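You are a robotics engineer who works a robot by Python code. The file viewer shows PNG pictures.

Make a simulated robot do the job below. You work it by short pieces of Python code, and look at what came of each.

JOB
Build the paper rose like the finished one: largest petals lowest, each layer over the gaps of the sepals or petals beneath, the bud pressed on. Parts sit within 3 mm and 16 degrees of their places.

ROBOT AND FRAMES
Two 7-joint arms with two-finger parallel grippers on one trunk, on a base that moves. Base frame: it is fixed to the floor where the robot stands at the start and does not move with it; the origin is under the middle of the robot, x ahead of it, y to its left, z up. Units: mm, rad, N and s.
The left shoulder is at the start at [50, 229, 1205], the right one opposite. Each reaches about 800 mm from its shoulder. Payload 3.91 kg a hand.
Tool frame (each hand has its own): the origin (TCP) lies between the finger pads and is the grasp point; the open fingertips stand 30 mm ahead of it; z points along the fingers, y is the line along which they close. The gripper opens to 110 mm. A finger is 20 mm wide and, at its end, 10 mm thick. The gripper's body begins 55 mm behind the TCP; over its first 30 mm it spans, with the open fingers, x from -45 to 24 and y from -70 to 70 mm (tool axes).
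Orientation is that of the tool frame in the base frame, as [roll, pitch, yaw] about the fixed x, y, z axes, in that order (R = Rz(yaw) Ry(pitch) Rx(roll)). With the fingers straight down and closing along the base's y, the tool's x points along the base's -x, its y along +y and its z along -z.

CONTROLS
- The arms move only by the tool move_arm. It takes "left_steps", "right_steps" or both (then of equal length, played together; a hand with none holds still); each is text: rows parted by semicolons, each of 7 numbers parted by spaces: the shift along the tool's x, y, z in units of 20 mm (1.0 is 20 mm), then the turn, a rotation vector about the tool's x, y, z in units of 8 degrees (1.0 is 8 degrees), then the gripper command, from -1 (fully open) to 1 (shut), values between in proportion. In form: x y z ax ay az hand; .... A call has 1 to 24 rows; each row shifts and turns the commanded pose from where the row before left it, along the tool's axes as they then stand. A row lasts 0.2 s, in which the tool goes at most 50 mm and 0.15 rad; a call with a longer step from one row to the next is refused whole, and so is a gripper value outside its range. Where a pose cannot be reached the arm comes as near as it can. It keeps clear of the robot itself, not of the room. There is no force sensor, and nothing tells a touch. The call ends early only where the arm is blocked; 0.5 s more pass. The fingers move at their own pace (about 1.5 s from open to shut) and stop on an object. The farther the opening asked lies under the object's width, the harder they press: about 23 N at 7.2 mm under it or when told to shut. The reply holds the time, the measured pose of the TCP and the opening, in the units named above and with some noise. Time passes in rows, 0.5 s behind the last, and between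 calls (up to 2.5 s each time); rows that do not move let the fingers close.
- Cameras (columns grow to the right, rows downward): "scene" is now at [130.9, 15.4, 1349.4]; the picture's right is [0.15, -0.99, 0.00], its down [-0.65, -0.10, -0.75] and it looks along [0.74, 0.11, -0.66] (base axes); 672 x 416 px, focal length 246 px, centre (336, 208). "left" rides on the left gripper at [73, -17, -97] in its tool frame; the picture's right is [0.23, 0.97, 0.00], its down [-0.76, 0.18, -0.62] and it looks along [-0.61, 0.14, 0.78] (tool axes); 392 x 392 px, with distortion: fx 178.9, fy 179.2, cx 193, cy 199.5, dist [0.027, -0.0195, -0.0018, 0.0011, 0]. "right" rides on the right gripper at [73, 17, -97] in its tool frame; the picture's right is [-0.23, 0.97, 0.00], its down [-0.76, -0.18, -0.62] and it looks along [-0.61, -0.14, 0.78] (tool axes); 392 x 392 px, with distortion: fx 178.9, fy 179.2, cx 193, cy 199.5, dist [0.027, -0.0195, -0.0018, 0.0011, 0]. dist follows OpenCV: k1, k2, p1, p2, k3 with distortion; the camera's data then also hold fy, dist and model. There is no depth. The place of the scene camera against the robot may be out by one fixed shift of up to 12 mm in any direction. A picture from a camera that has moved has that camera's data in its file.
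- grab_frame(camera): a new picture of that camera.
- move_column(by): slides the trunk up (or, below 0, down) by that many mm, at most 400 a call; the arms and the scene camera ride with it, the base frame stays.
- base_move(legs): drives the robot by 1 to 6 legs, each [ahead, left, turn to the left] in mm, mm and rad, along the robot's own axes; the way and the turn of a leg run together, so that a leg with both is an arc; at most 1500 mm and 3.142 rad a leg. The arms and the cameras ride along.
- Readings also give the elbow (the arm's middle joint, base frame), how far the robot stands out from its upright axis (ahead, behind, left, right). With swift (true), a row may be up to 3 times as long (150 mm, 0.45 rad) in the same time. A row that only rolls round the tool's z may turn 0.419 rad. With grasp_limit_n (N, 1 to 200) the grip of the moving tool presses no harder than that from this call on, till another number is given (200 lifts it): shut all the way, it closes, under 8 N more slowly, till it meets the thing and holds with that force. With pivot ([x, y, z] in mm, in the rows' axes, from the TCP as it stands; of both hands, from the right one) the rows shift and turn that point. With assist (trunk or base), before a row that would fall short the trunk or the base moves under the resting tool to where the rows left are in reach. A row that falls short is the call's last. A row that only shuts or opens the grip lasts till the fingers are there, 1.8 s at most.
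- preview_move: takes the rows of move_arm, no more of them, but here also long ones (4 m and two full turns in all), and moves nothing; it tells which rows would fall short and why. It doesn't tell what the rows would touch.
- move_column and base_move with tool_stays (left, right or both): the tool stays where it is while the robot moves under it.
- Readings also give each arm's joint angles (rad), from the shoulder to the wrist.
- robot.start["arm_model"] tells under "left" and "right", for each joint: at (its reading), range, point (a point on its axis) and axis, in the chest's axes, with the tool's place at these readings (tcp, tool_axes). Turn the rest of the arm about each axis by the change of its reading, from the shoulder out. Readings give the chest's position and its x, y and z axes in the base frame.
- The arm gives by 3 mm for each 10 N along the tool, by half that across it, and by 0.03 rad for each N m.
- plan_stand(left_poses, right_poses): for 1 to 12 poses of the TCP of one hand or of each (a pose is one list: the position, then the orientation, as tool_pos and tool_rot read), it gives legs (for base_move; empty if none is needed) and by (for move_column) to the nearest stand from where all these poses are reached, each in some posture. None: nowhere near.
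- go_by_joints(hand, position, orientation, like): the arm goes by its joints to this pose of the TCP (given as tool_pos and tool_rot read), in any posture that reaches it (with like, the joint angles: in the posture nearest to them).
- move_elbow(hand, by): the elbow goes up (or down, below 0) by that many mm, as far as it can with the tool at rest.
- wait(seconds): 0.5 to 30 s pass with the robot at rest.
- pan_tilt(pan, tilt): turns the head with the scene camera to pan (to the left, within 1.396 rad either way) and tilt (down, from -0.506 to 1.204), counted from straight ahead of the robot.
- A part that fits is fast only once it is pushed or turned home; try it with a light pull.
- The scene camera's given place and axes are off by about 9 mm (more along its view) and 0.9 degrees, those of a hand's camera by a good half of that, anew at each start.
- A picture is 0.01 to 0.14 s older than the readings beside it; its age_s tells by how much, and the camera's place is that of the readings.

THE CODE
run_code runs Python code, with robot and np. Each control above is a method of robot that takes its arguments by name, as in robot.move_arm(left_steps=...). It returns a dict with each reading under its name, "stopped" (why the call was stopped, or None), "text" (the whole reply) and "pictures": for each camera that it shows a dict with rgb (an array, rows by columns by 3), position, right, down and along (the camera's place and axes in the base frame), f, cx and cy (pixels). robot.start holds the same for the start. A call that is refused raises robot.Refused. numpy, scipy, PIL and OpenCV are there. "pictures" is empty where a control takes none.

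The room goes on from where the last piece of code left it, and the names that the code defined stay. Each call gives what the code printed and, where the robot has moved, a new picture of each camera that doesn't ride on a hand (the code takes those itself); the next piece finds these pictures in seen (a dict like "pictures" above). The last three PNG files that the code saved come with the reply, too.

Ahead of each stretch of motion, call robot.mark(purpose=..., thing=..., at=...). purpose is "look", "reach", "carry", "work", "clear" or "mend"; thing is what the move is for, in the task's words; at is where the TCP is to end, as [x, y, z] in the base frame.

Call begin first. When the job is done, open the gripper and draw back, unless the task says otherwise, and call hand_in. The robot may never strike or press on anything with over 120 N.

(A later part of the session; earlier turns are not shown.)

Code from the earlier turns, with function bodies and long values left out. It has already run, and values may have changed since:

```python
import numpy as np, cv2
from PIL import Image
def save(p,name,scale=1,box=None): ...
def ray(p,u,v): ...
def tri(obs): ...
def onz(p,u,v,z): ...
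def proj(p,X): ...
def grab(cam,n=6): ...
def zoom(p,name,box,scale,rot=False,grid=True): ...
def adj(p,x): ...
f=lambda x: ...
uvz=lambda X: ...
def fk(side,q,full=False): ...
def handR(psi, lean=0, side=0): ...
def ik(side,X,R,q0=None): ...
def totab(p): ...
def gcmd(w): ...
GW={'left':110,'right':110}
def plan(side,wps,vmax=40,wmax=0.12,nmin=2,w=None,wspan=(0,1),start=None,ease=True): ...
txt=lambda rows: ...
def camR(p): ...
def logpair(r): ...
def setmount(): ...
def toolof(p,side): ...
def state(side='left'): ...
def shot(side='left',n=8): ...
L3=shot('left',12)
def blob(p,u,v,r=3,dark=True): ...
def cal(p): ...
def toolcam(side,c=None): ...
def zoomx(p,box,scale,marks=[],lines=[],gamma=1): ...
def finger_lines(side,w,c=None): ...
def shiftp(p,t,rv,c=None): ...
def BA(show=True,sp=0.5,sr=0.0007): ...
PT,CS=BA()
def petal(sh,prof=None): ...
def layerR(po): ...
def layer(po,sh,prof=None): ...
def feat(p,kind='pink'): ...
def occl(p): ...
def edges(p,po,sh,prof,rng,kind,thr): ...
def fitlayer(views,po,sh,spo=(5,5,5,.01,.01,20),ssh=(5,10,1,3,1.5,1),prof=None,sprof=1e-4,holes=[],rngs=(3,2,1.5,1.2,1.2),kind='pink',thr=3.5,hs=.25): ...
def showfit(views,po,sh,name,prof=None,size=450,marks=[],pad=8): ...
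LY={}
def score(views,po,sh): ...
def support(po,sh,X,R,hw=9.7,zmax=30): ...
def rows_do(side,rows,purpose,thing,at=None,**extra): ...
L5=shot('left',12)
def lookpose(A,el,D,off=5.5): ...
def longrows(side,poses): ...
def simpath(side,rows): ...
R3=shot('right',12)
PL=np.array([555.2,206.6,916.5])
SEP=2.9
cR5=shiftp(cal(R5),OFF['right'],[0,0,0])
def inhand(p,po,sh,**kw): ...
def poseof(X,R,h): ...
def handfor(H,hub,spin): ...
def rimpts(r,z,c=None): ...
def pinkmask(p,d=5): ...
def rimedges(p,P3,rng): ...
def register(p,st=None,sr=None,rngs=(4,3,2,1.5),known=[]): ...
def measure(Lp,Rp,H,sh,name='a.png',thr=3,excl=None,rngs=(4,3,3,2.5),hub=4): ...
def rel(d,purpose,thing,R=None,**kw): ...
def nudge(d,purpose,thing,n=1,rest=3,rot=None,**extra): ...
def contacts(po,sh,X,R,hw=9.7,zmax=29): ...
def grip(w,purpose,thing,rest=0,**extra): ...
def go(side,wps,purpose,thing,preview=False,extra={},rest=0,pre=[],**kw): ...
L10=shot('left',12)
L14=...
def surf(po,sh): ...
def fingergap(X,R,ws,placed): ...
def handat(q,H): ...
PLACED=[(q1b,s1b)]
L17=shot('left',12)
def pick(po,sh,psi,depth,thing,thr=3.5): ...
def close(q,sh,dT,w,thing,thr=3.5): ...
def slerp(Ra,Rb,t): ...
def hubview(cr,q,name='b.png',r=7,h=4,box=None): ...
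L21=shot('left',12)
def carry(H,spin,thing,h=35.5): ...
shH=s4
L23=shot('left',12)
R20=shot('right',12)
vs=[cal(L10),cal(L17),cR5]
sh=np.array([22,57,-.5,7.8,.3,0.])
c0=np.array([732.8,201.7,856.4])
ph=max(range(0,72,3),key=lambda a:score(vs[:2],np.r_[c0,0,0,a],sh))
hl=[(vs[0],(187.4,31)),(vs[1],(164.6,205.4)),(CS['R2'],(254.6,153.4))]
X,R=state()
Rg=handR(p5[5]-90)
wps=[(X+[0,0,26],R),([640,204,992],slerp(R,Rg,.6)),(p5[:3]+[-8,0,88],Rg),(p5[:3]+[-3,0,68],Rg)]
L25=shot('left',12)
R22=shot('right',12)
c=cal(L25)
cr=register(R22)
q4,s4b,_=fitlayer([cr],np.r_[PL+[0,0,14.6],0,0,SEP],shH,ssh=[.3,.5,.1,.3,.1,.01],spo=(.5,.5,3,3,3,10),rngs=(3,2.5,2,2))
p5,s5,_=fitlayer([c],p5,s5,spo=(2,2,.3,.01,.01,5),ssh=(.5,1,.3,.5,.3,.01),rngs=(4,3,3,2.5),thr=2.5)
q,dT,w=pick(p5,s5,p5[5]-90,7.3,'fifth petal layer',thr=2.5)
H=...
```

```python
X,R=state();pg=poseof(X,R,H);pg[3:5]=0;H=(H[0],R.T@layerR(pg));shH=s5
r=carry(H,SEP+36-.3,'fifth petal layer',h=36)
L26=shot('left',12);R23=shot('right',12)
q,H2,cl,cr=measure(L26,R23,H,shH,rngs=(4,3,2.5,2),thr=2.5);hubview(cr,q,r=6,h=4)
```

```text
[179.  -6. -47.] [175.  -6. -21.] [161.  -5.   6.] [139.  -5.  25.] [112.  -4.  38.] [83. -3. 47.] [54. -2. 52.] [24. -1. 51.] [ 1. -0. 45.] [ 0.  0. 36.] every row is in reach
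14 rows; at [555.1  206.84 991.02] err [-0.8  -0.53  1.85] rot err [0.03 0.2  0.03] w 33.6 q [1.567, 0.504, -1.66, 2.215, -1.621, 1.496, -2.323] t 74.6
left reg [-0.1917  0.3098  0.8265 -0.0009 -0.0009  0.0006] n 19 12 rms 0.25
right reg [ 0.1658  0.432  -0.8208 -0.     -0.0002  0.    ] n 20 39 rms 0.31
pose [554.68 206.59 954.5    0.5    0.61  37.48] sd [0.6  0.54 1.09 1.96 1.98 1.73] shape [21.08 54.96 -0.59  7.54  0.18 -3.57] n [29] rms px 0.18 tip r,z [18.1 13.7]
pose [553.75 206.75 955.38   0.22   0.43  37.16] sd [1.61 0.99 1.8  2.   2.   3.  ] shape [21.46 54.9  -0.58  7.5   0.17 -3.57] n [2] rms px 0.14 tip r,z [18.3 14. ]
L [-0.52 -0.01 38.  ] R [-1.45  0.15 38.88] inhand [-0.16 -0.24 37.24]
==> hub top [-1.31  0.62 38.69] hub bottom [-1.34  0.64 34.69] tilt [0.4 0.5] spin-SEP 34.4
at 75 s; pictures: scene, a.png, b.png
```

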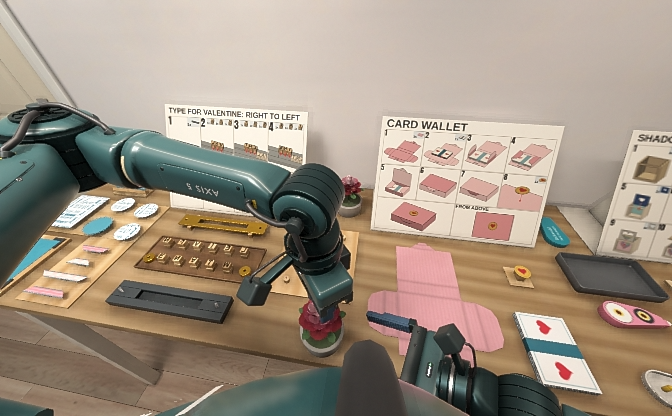

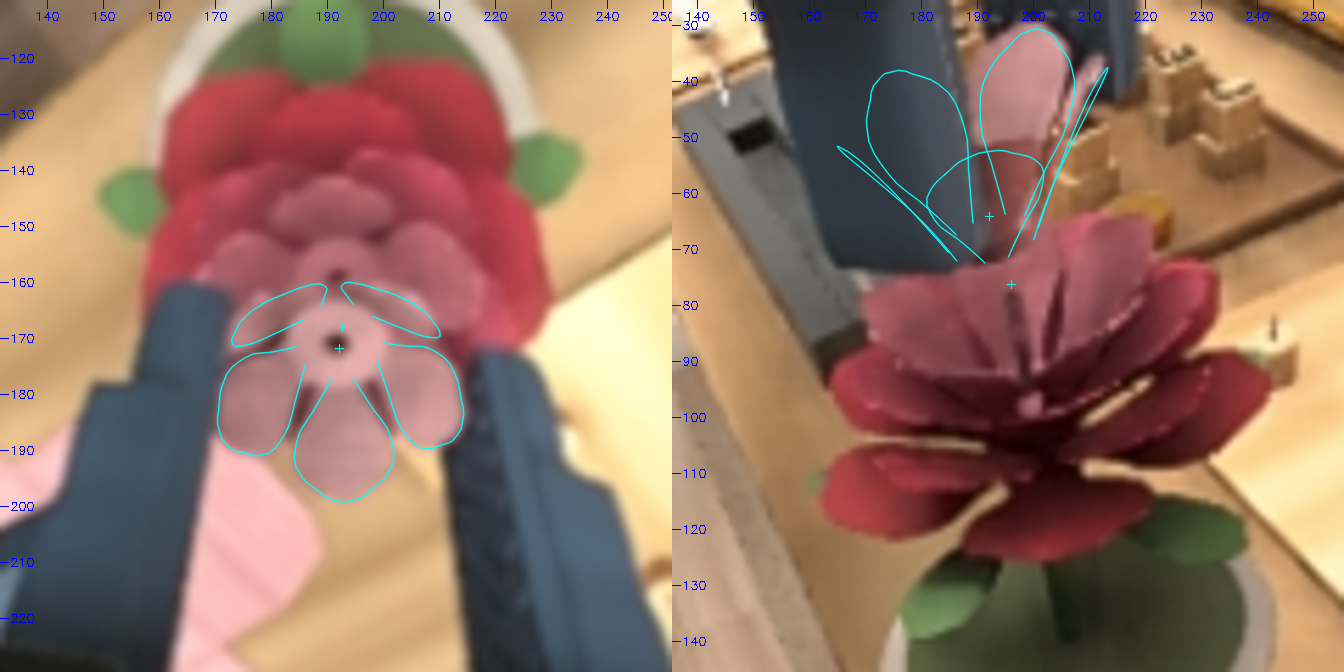

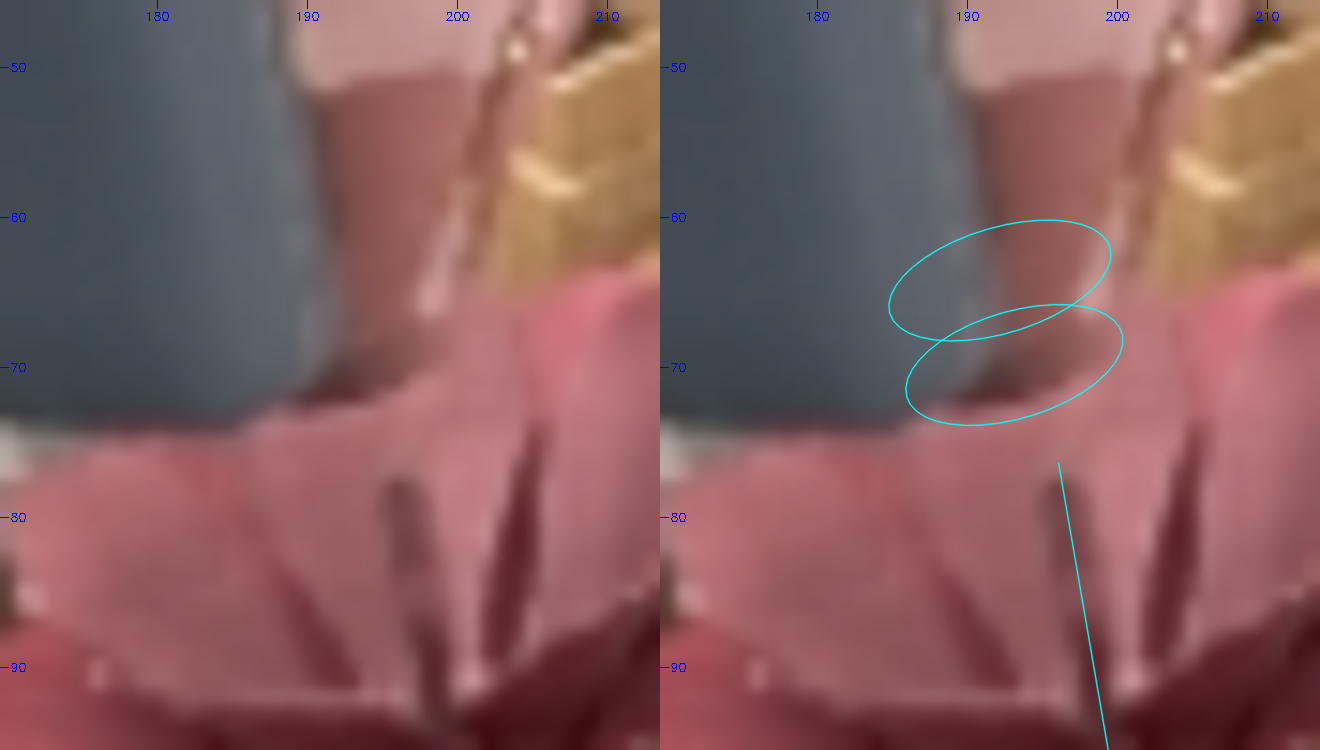

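```python
nudge([1.1,-.6,-2.3],'carry','fifth petal layer',n=2,rest=3)
L27=shot('left',12);R24=shot('right',12)
q,H2,cl,cr=measure(L27,R24,H,shH,rngs=(4,3,2.5,2),thr=2.0);hubview(cr,q,r=5.5,h=3.3)
def toolreg(Lp,cl):
    X,R=toolof(Lp,'left');c0=cal(Lp);D=camR(cl)@camR(c0).T;return cl['position']+D@(X-c0['position']),D@R
def fingerov(Lp,Rp,w):
    cl,cr=register(Lp),register(Rp);X,R=toolreg(Lp,cl);P_=lambda a:proj(cr,np.array(a)@R.T+X)
    ls=[P_([[sx*10,-w/2-y,5],[sx*10,-w/2-y,30],[-sx*10,-w/2-y,30]]) for sx in(-1,1) for y in(0,10)]
    return zoomx(cr,(145,30,215,100),9,lines=ls)
Image.fromarray(np.hstack([fingerov(L23,R20,42.7),fingerov(L27,R24,33.6)])).save('c.png')
```

```text
stopped None at [556.77 205.99 987.49] w 33.6 t 75.7
left reg [-0.2038  0.3031  2.013  -0.0009 -0.0009 -0.0009] n 23 12 rms 0.27
right reg [ 0.3714  0.3773 -0.7821  0.0001  0.     -0.    ] n 16 39 rms 0.32
pose [556.49 206.04 952.27  -0.45   1.67  34.35] sd [0.57 0.5  1.01 1.7  2.19 0.9 ] shape [21.24 54.94 -0.59  7.48  0.17 -3.57] n [26] rms px 0.21 tip r,z [18.2 13.8]
pose [558.63 206.06 954.22  -0.59   2.36  34.93] sd [1.1  0.99 1.08 1.87 2.1  1.54] shape [21.44 54.9  -0.59  7.77  0.17 -3.57] n [7] rms px 0.63 tip r,z [18.3 14. ]
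L [ 1.29 -0.56 35.77] R [ 3.43 -0.54 37.72] inhand [-0.01  0.21 37.12]
==> hub top [ 2.97 -1.91 38.3 ] hub bottom [ 2.83 -1.94 34.31] tilt [-0.5  2. ] spin-SEP 31.7
left reg [ 0.2371  0.7232 -0.0681 -0.0007 -0.0004  0.0003] n 15 13 rms 0.26
right reg [ 0.1819  0.1141 -0.3702  0.     -0.0001  0.0001] n 22 39 rms 0.27
left reg [-0.2038  0.3031  2.013  -0.0009 -0.0009 -0.0009] n 23 12 rms 0.27
right reg [ 0.3714  0.3773 -0.7821  0.0001  0.     -0.    ] n 16 39 rms 0.32
at 76 s; pictures: scene, a.png, b.png, c.png
```

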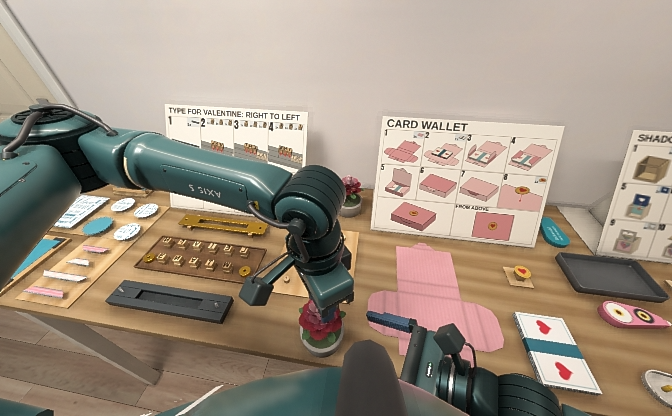

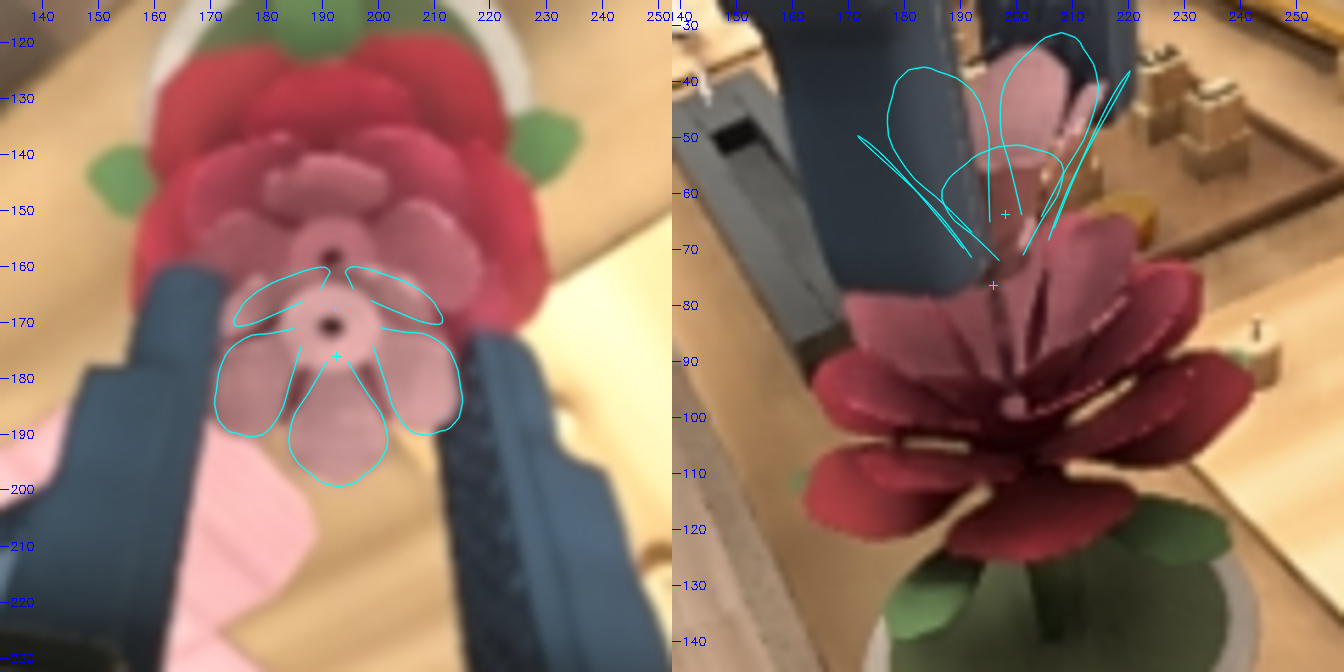

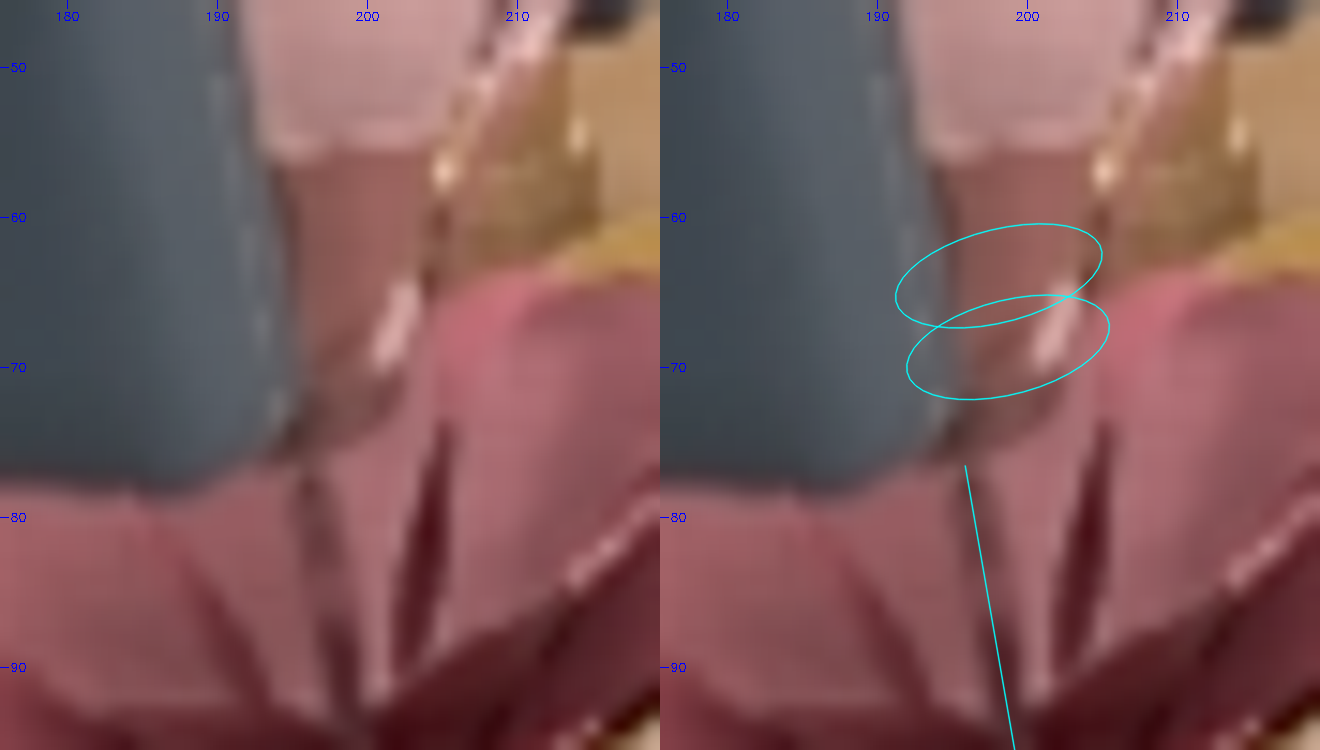

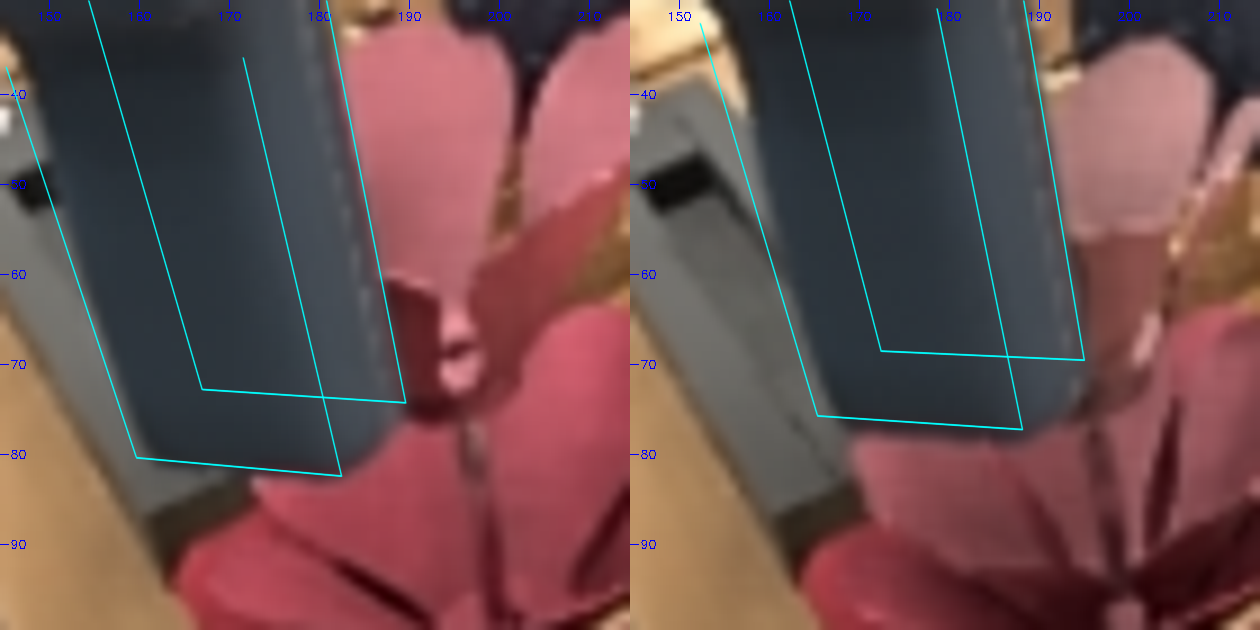

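```python
def latL(cl,uv,z=35):
    P=onz(cl,*uv,PL[2]+z);o,d=ray(cl,*uv);P=o+d*(PL[2]+z-o[2])/d[2];n=np.cross([0,0,1],d);n/=np.linalg.norm(n);return (P-PL)@n,n[:2]
def solve(cl,uv,latR):
    a,n=latL(cl,uv);o=np.linalg.solve([n,[.951,-.309]],[a,latR]);print('L lateral',round(a,2),n.round(2),'offset',o.round(2));return o
h=blob(L27,191.5,170.7,3);b=blob(L27,191.7,158.3,2);print(h,b,latL(cl,b,15))
o=solve(cl,h,.6)
print('check layer4',solve(register(L23),blob(L23,194.6,171.2,3),-.15))
Image.fromarray(zoomx(cl,(170,145,215,190),16,marks=[h,b]+list(proj(cl,[PL+[0,0,z] for z in(15,29.5,36)])))).save('a.png')
```

```text
(np.float64(191.63), np.float64(170.87)) (np.float64(191.67), np.float64(158.73)) (np.float64(-0.8813079775093386), array([0.6386, 0.7695]))
L lateral -0.59 [0.64 0.77] offset [ 0.3  -1.01]
left reg [ 0.2371  0.7232 -0.0681 -0.0007 -0.0004  0.0003] n 15 13 rms 0.26
L lateral -0.02 [0.59 0.8 ] offset [-0.13  0.07]
check layer4 [-0.1347  0.0709]
at 76 s; pictures: a.png
```

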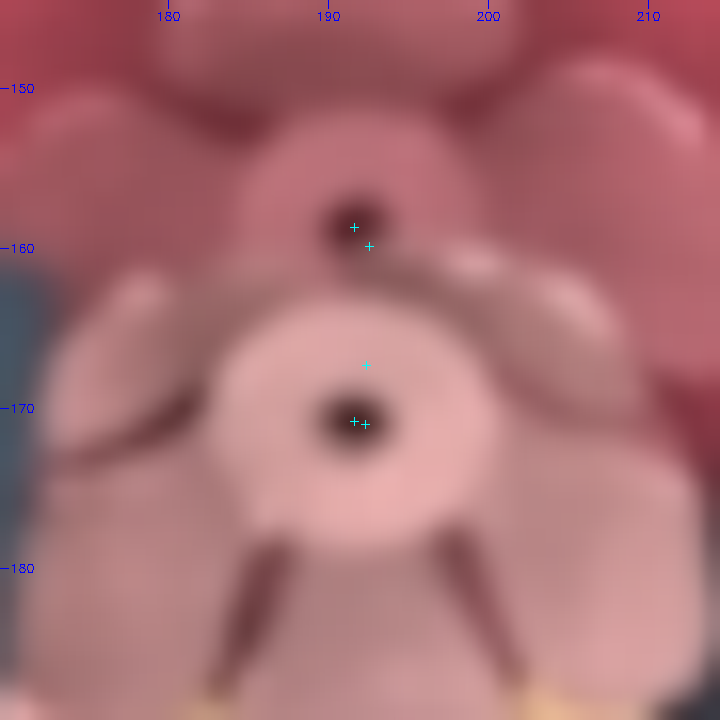

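```python
X,R=state();g=gcmd(GW['left']);mk=lambda d:[*(R.T@np.array(d,float)/20),0,0,0,g]
r=rows_do('left',[mk([-.3,.45,-1])]+[mk([0,0,-1.9])]*4+[mk([0,0,0])]*2,'carry','fifth petal layer',at=X+[-.3,.45,-8.6])
L28=shot('left',12);R25=shot('right',12)
Image.fromarray(np.hstack([zoomx(L28,(160,135,230,210),9),zoomx(R25,(160,35,235,110),9)])).save('b.png')
cl=register(L28);Xr,Rr=toolreg(L28,cl);print(Xr+Rr@H[0]-PL,fingergap(Xr,Rr,(34,39,44),PLACED))
```

```text
stopped None at [557.17 207.14 979.87] w 33.6 t 77.2
left reg [-0.4871 -0.1362  0.239  -0.0006 -0.0001 -0.0002] n 18 13 rms 0.17
[ 0.728  -0.5054 26.781 ] 1.7612499865242626
at 77 s; pictures: scene, b.png
```

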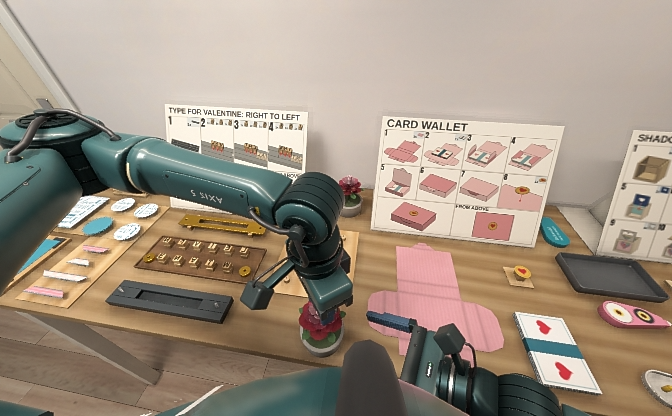

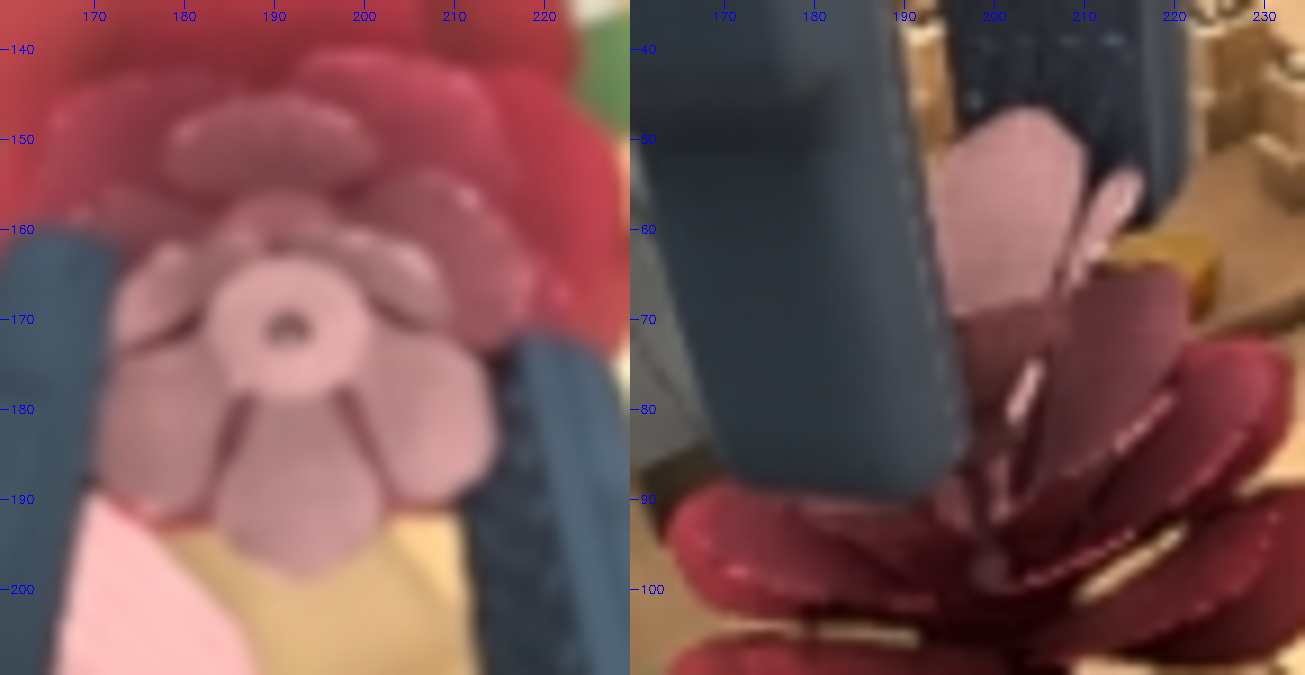

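```python
X,R=state();g=gcmd(GW['left']);mk=lambda d:[*(R.T@np.array(d,float)/20),0,0,0,g]
r=rows_do('left',[mk([0,0,-1.0]),mk([0,0,0]),[0,0,0,0,0,0,gcmd(44)],[0,0,0,0,0,0,gcmd(44)]],'clear','fifth petal layer')
L29=shot('left',12);R26=shot('right',12)
Image.fromarray(np.hstack([zoomx(L29,(160,135,230,210),9),zoomx(R26,(160,35,235,110),9)])).save('b.png')
Image.fromarray(np.hstack([zoomx(R3,(272,50,307,100),12),zoomx(L10,(315,15,375,65),12),zoomx(L21,(168,183,200,233),12)])).save('a.png')
Image.fromarray(np.hstack([zoomx(L5,(255,0,305,40),14),zoomx(L3,(210,78,255,118),14)])).save('c.png')
```

```text
stopped None at [557.59 206.97 978.91] w 44.1 t 78.3
at 78 s; pictures: scene, b.png, a.png, c.png
```

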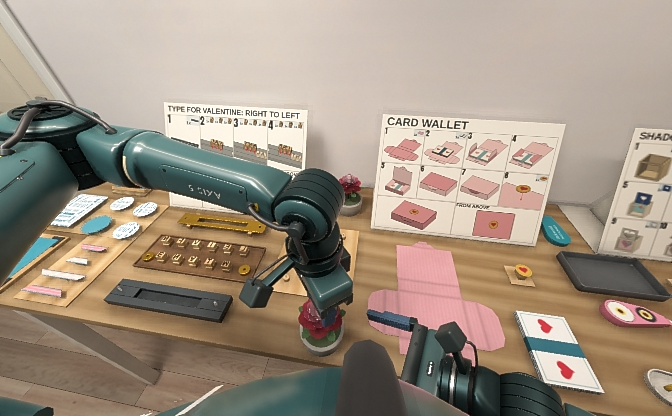

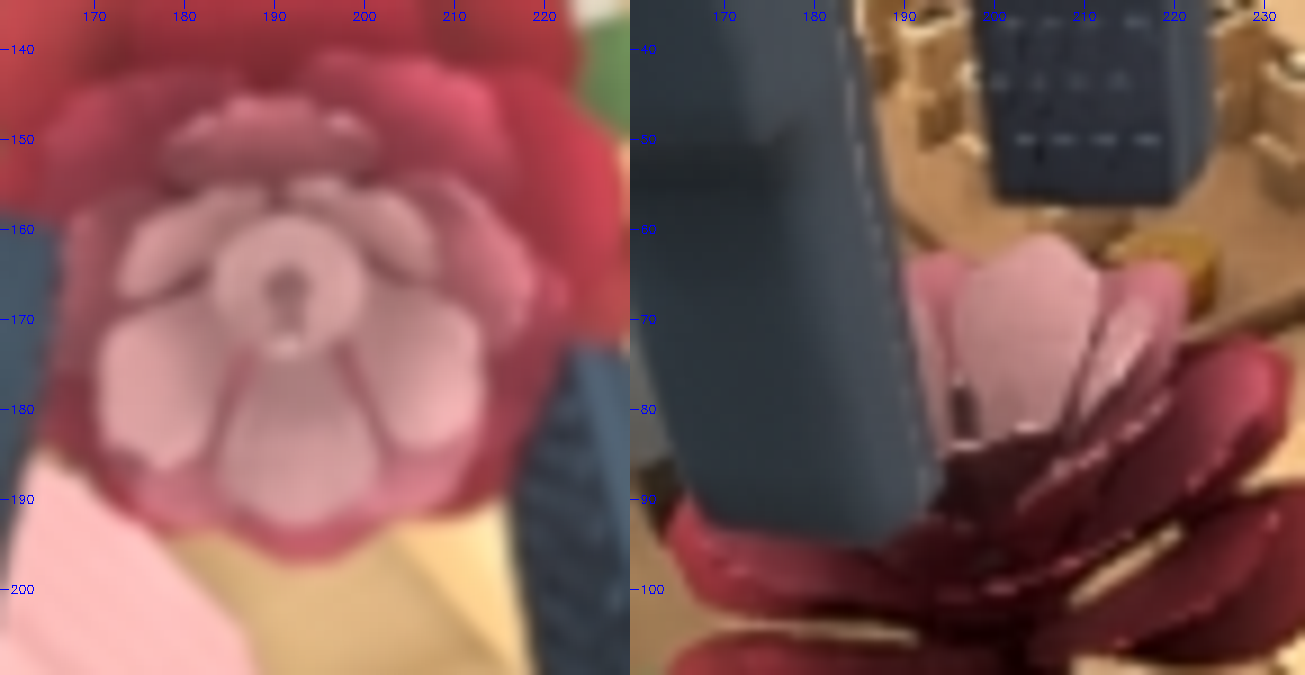

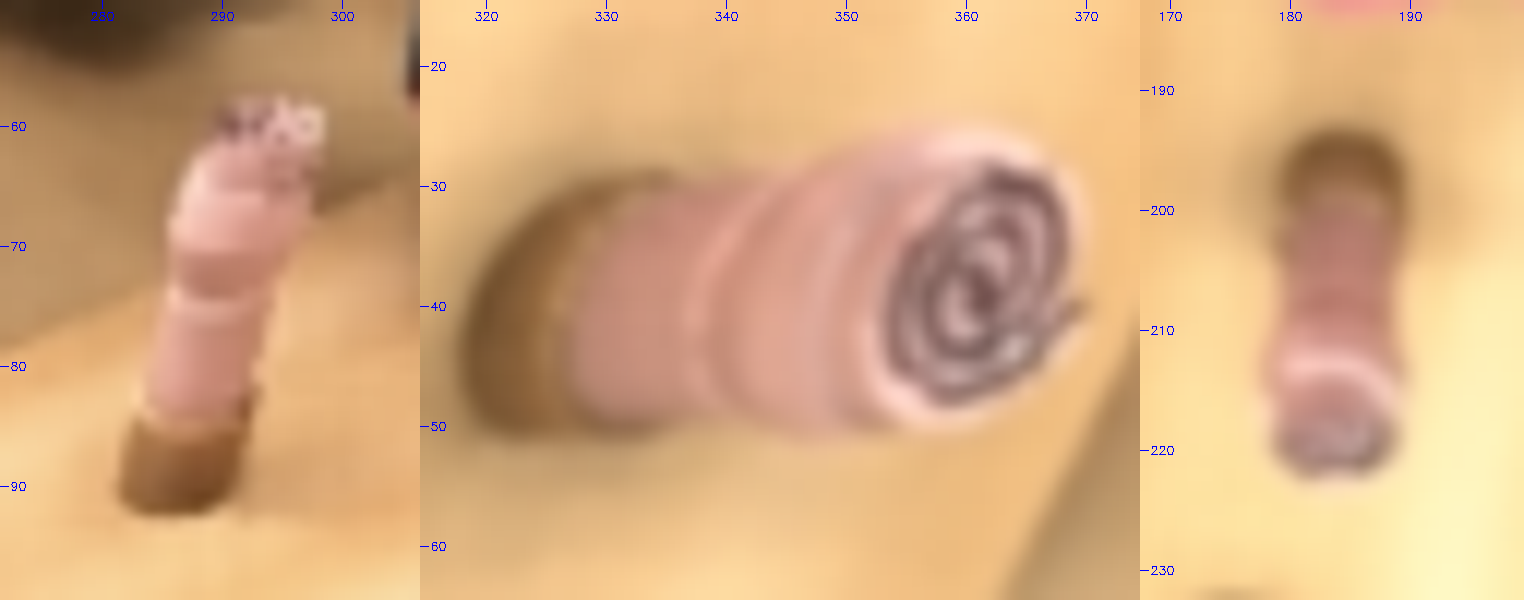

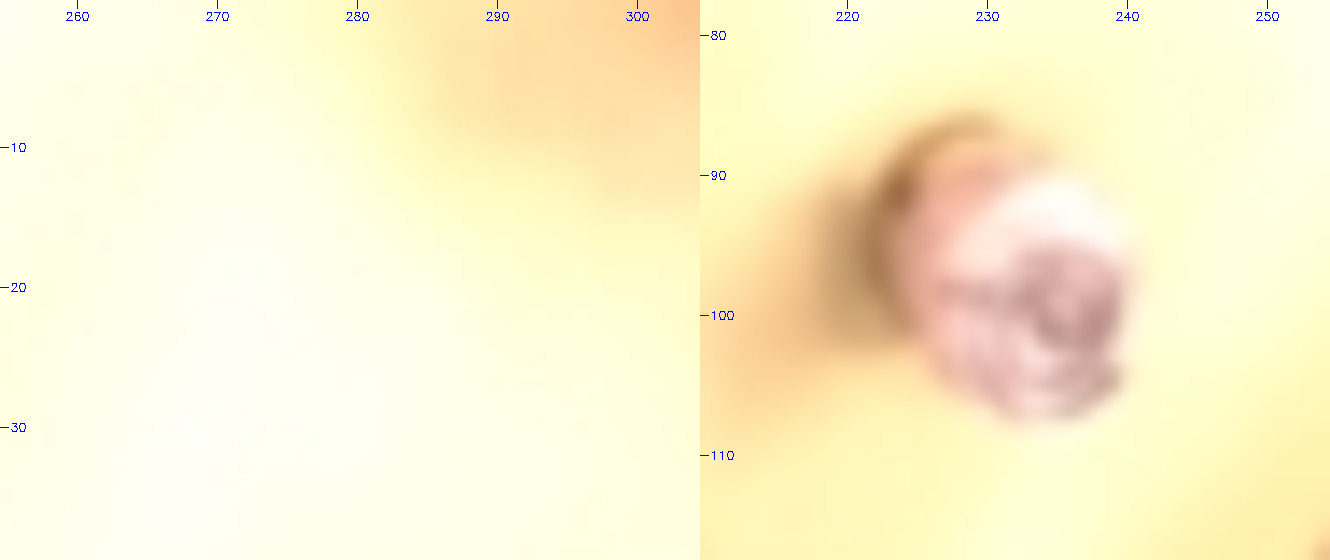

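```python
obs=[(cal(L10),360.7,38.5),(cal(L21),183.6,218.7),(CS['L3'],235.3,99.5),(CS['L2'],123.3,105)]
BT,e=tri(obs);print(BT,e)
t=np.linspace(0,2*np.pi,40)
def rings(c,P,rz,R=np.eye(3)): return [proj(c,P+np.c_[r*np.cos(t),r*np.sin(t),z+0*t]@R.T) for r,z in rz]
c3=cal(R3);c3=shiftp(c3,BT-onz(c3,294,59.5,BT[2]),[0,0,0]);print(c3['position']-cal(R3)['position'])
B0=np.r_[BT[:2],853.2];RZ=[(6,-10),(5.2,0),(5.2,12),(6.2,20),(4.5,BT[2]-853.2)]
Image.fromarray(np.hstack([zoomx(c,b,12,lines=rings(c,B0,RZ)) for c,b in((c3,(272,50,307,100)),(cal(L10),(315,15,375,65)),(cal(L21),(168,183,200,233)))])).save('a.png')
c14=cal(L14);print([(uv,onz(c14,*uv,0)*0+ (lambda o,d:o+d*(929.5-o[0])/d[0])(*ray(c14,*uv)).round(1)) for uv in[(195.3,210),(195.8,220),(196.8,230.5),(197.3,237.3)]])
```

```text
[724.7 311.3 881.3] [0.8, 0.2, 0.9, 0.6]
[ 1.5 -0.5  0. ]
[((195.3, 210), array([929.5, 201.2, 882.7])), ((195.8, 220), array([929.5, 199.8, 912.1])), ((196.8, 230.5), array([929.5, 199.6, 942. ])), ((197.3, 237.3), array([929.5, 199.1, 960.7]))]
at 78 s; pictures: a.png
```

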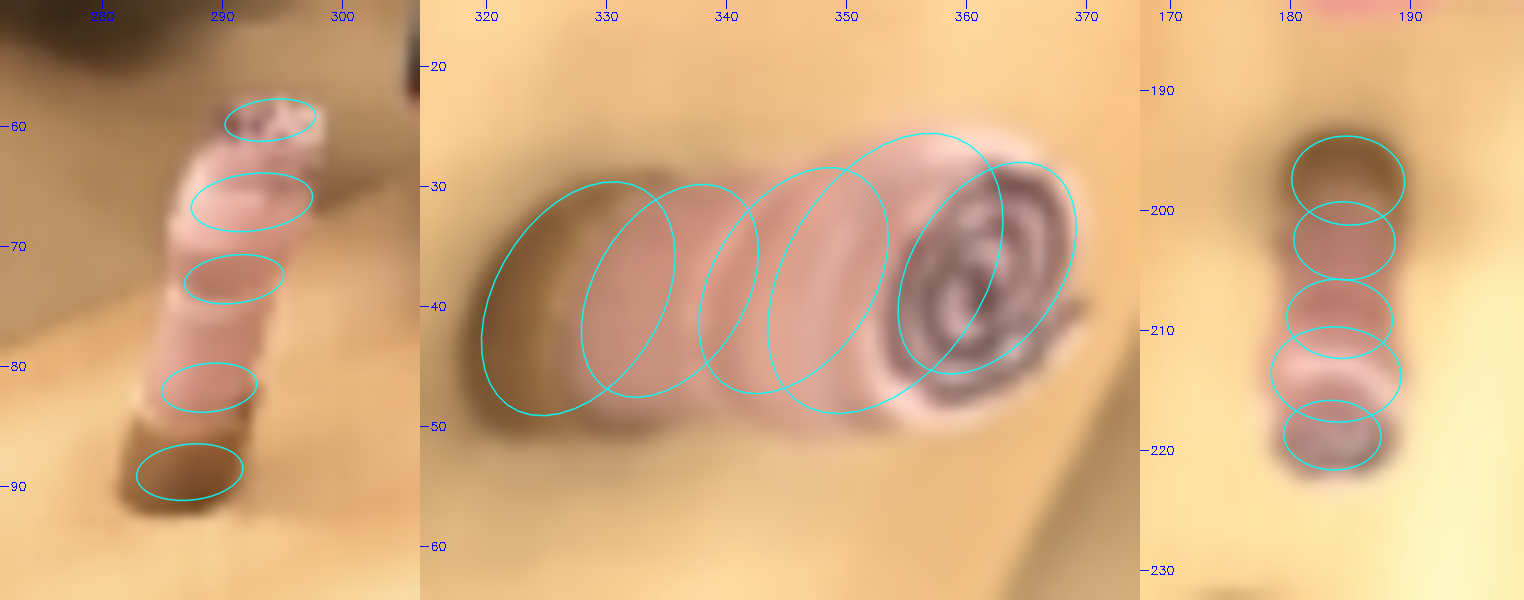

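```python
X,R=state();Rg=handR(-18)
wps=[(X+[0,0,22],R),([635,255,995],slerp(R,Rg,.6)),(BT+[-9,-3,72],Rg),(BT+[-3,-1,50],Rg)]
r=go('left',wps,'reach','bud',vmax=36,wmax=.135,rest=3,w=30,wspan=(.5,.51))
L30=shot('left',12);R27=shot('right',12);c=cal(L30);cr=register(R27)
q5,s5b,_=fitlayer([cr],np.r_[PL+[0,0,19],0,0,SEP+36],shH,ssh=[.3,.5,.1,.3,.1,.01],spo=(.5,.5,3,3,3,10),rngs=(2.5,2,2),thr=2.);print(q5[:3]-PL,(q5[5]-SEP)%72)
RZ=[(6.5,-10),(5.8,0),(5.8,11),(7,19),(5,28.3)]
Image.fromarray(np.hstack([zoomx(c,(170,140,215,190),13.5,lines=rings(c,B0,RZ))[:675],zoomx(cr,(150,45,250,145),6.75,lines=list(proj(cr,layer(q5,s5b).reshape(-1,3)).reshape(5,-1,2)))[:675]])).save('a.png')
Image.fromarray(np.hstack([zoomx(c,(170,140,215,190),13.5)[:675],zoomx(cr,(150,45,250,145),6.75)[:675]])).save('b.png')
Image.fromarray(zoomx(cr,(260,20,310,90),12)).save('c.png')
```

```text
12 rows; at [721.15 310.21 932.29] err [-0.55 -0.09  0.99] rot err [ 0.43 -0.02 -0.03] w 31.3 q [1.478, 0.667, -1.714, 1.681, -1.672, 1.389, -2.426] t 81.1
right reg [ 0.1704  0.5847 -0.887   0.0002 -0.     -0.    ] n 21 39 rms 0.18
pose [555.04 206.57 934.62   1.67  -4.87  34.71] sd [0.45 0.5  0.51 2.8  1.55 3.17] shape [21.59 54.81 -0.56  7.52  0.15 -3.57] n [14] rms px 0.21 tip r,z [18.4 14.1]
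[-0.1563 -0.0342 18.1159] 31.812489321371615
at 81 s; pictures: scene, a.png, b.png, c.png
```

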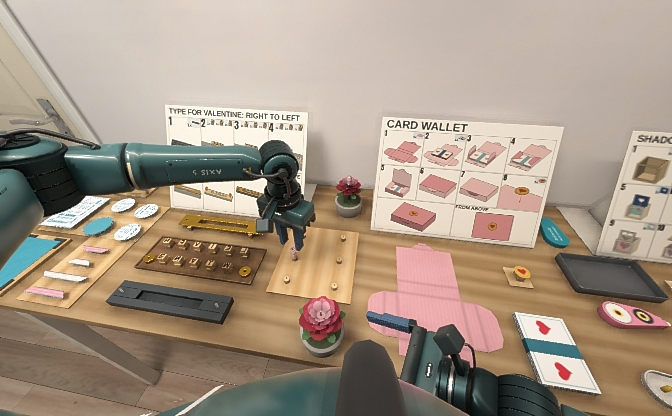

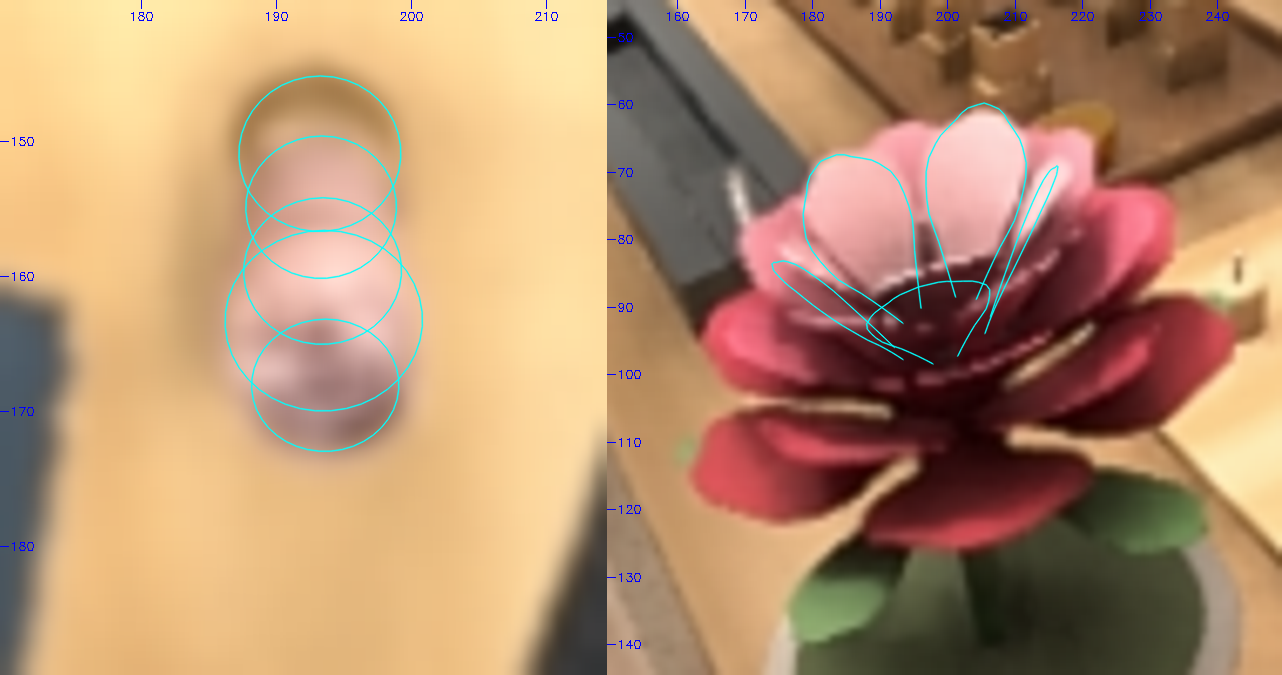

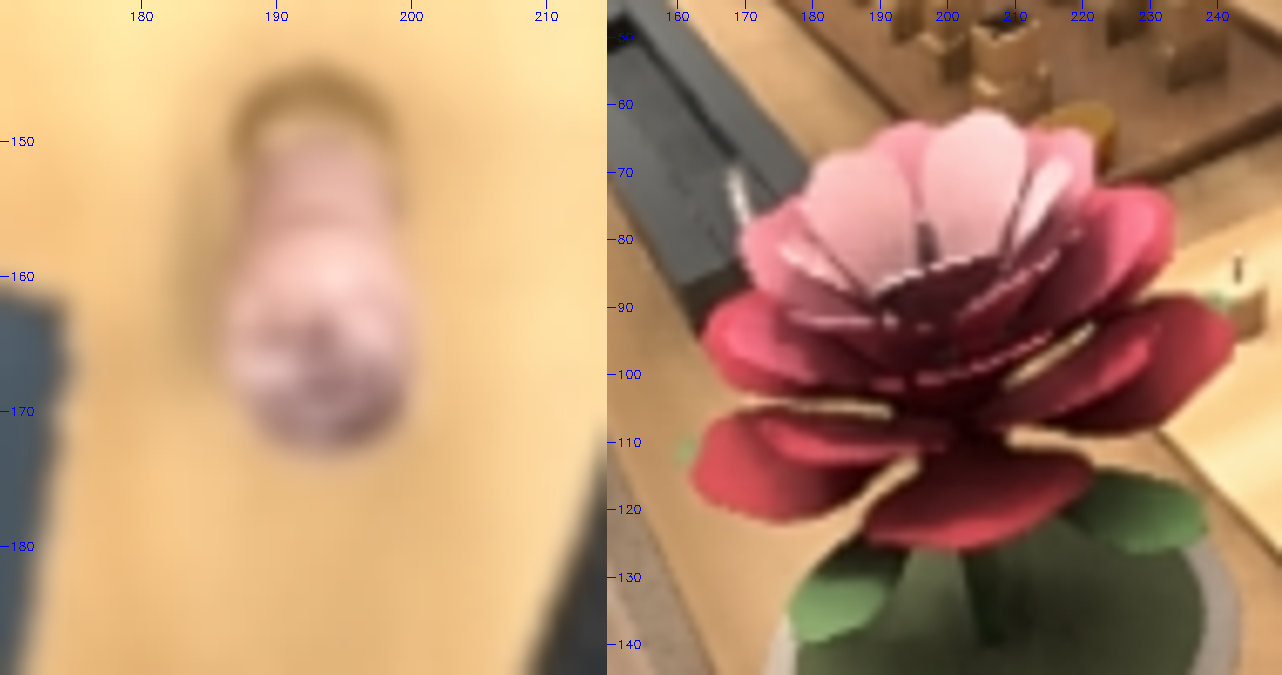

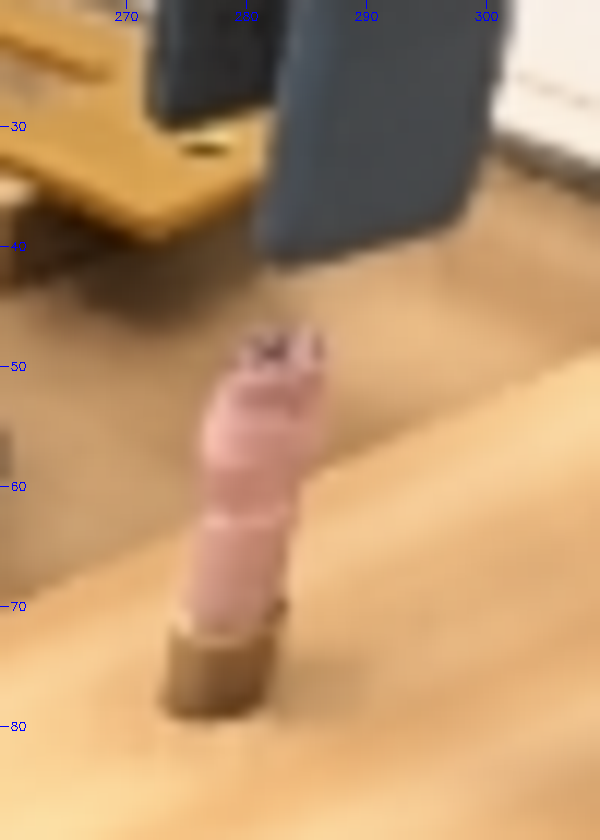

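```python
q5=np.r_[PL+[0,0,18.4],0,0,SEP+35];PLACED.append((q5,s5))
Xg=np.r_[BT[:2]+[0.2,-.4],898.2]
r=go('left',[(Xg+[0,0,14],Rg),(Xg,Rg)],'reach','bud',vmax=20,rest=3)
L31=shot('left',12);R28=shot('right',12);c=cal(L31);X,R=state()
RZ=[(6.5,-10),(5.6,0),(5.6,11),(6.6,19),(5,28.3)]
print((B0-X)@R)
Image.fromarray(np.hstack([zoomx(c,(165,145,225,205),12,lines=rings(c,B0,RZ)+finger_lines('left',31)),zoomx(R28,(255,25,305,85),12)])).save('a.png')
```

```text
5 rows; at [724.26 310.38 897.24] err [-0.64 -0.52 -0.96] rot err [ 0.01 -0.03 -0.01] w 29.9 q [1.414, 0.646, -1.735, 1.627, -1.716, 1.323, -2.445] t 82.7
[-0.1154  0.9984 44.0441]
at 83 s; pictures: scene, a.png
```

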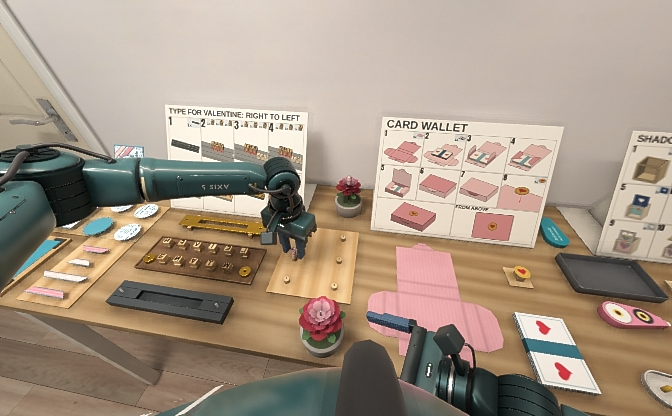

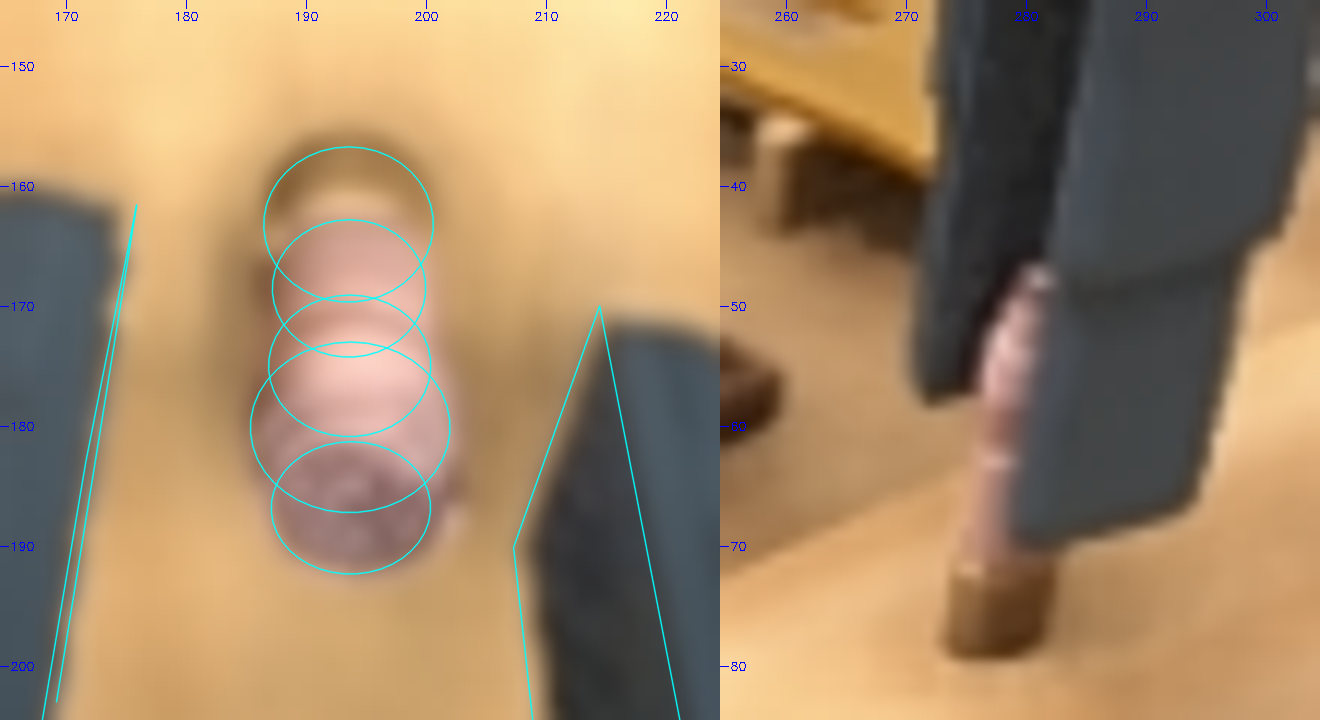

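```python
g=gcmd(30)
r=rows_do('left',[[0,.7/20,-.8/20,0,0,0,g],[0,0,0,0,0,0,1],[0,0,0,0,0,0,1]],'reach','bud',grasp_limit_n=18)
L32=shot('left',12);R29=shot('right',12);c=cal(L32);X,R=state()
print((B0-X)@R)
Image.fromarray(np.hstack([zoomx(c,(165,145,225,205),12,lines=rings(c,B0,RZ)),zoomx(R29,(255,25,305,85),12)])).save('a.png')
```

```text
stopped None at [726.27 310.25 898.74] w 11.6 t 84.0
[ 1.9221  0.5558 45.537 ]
at 84 s; pictures: scene, a.png
```

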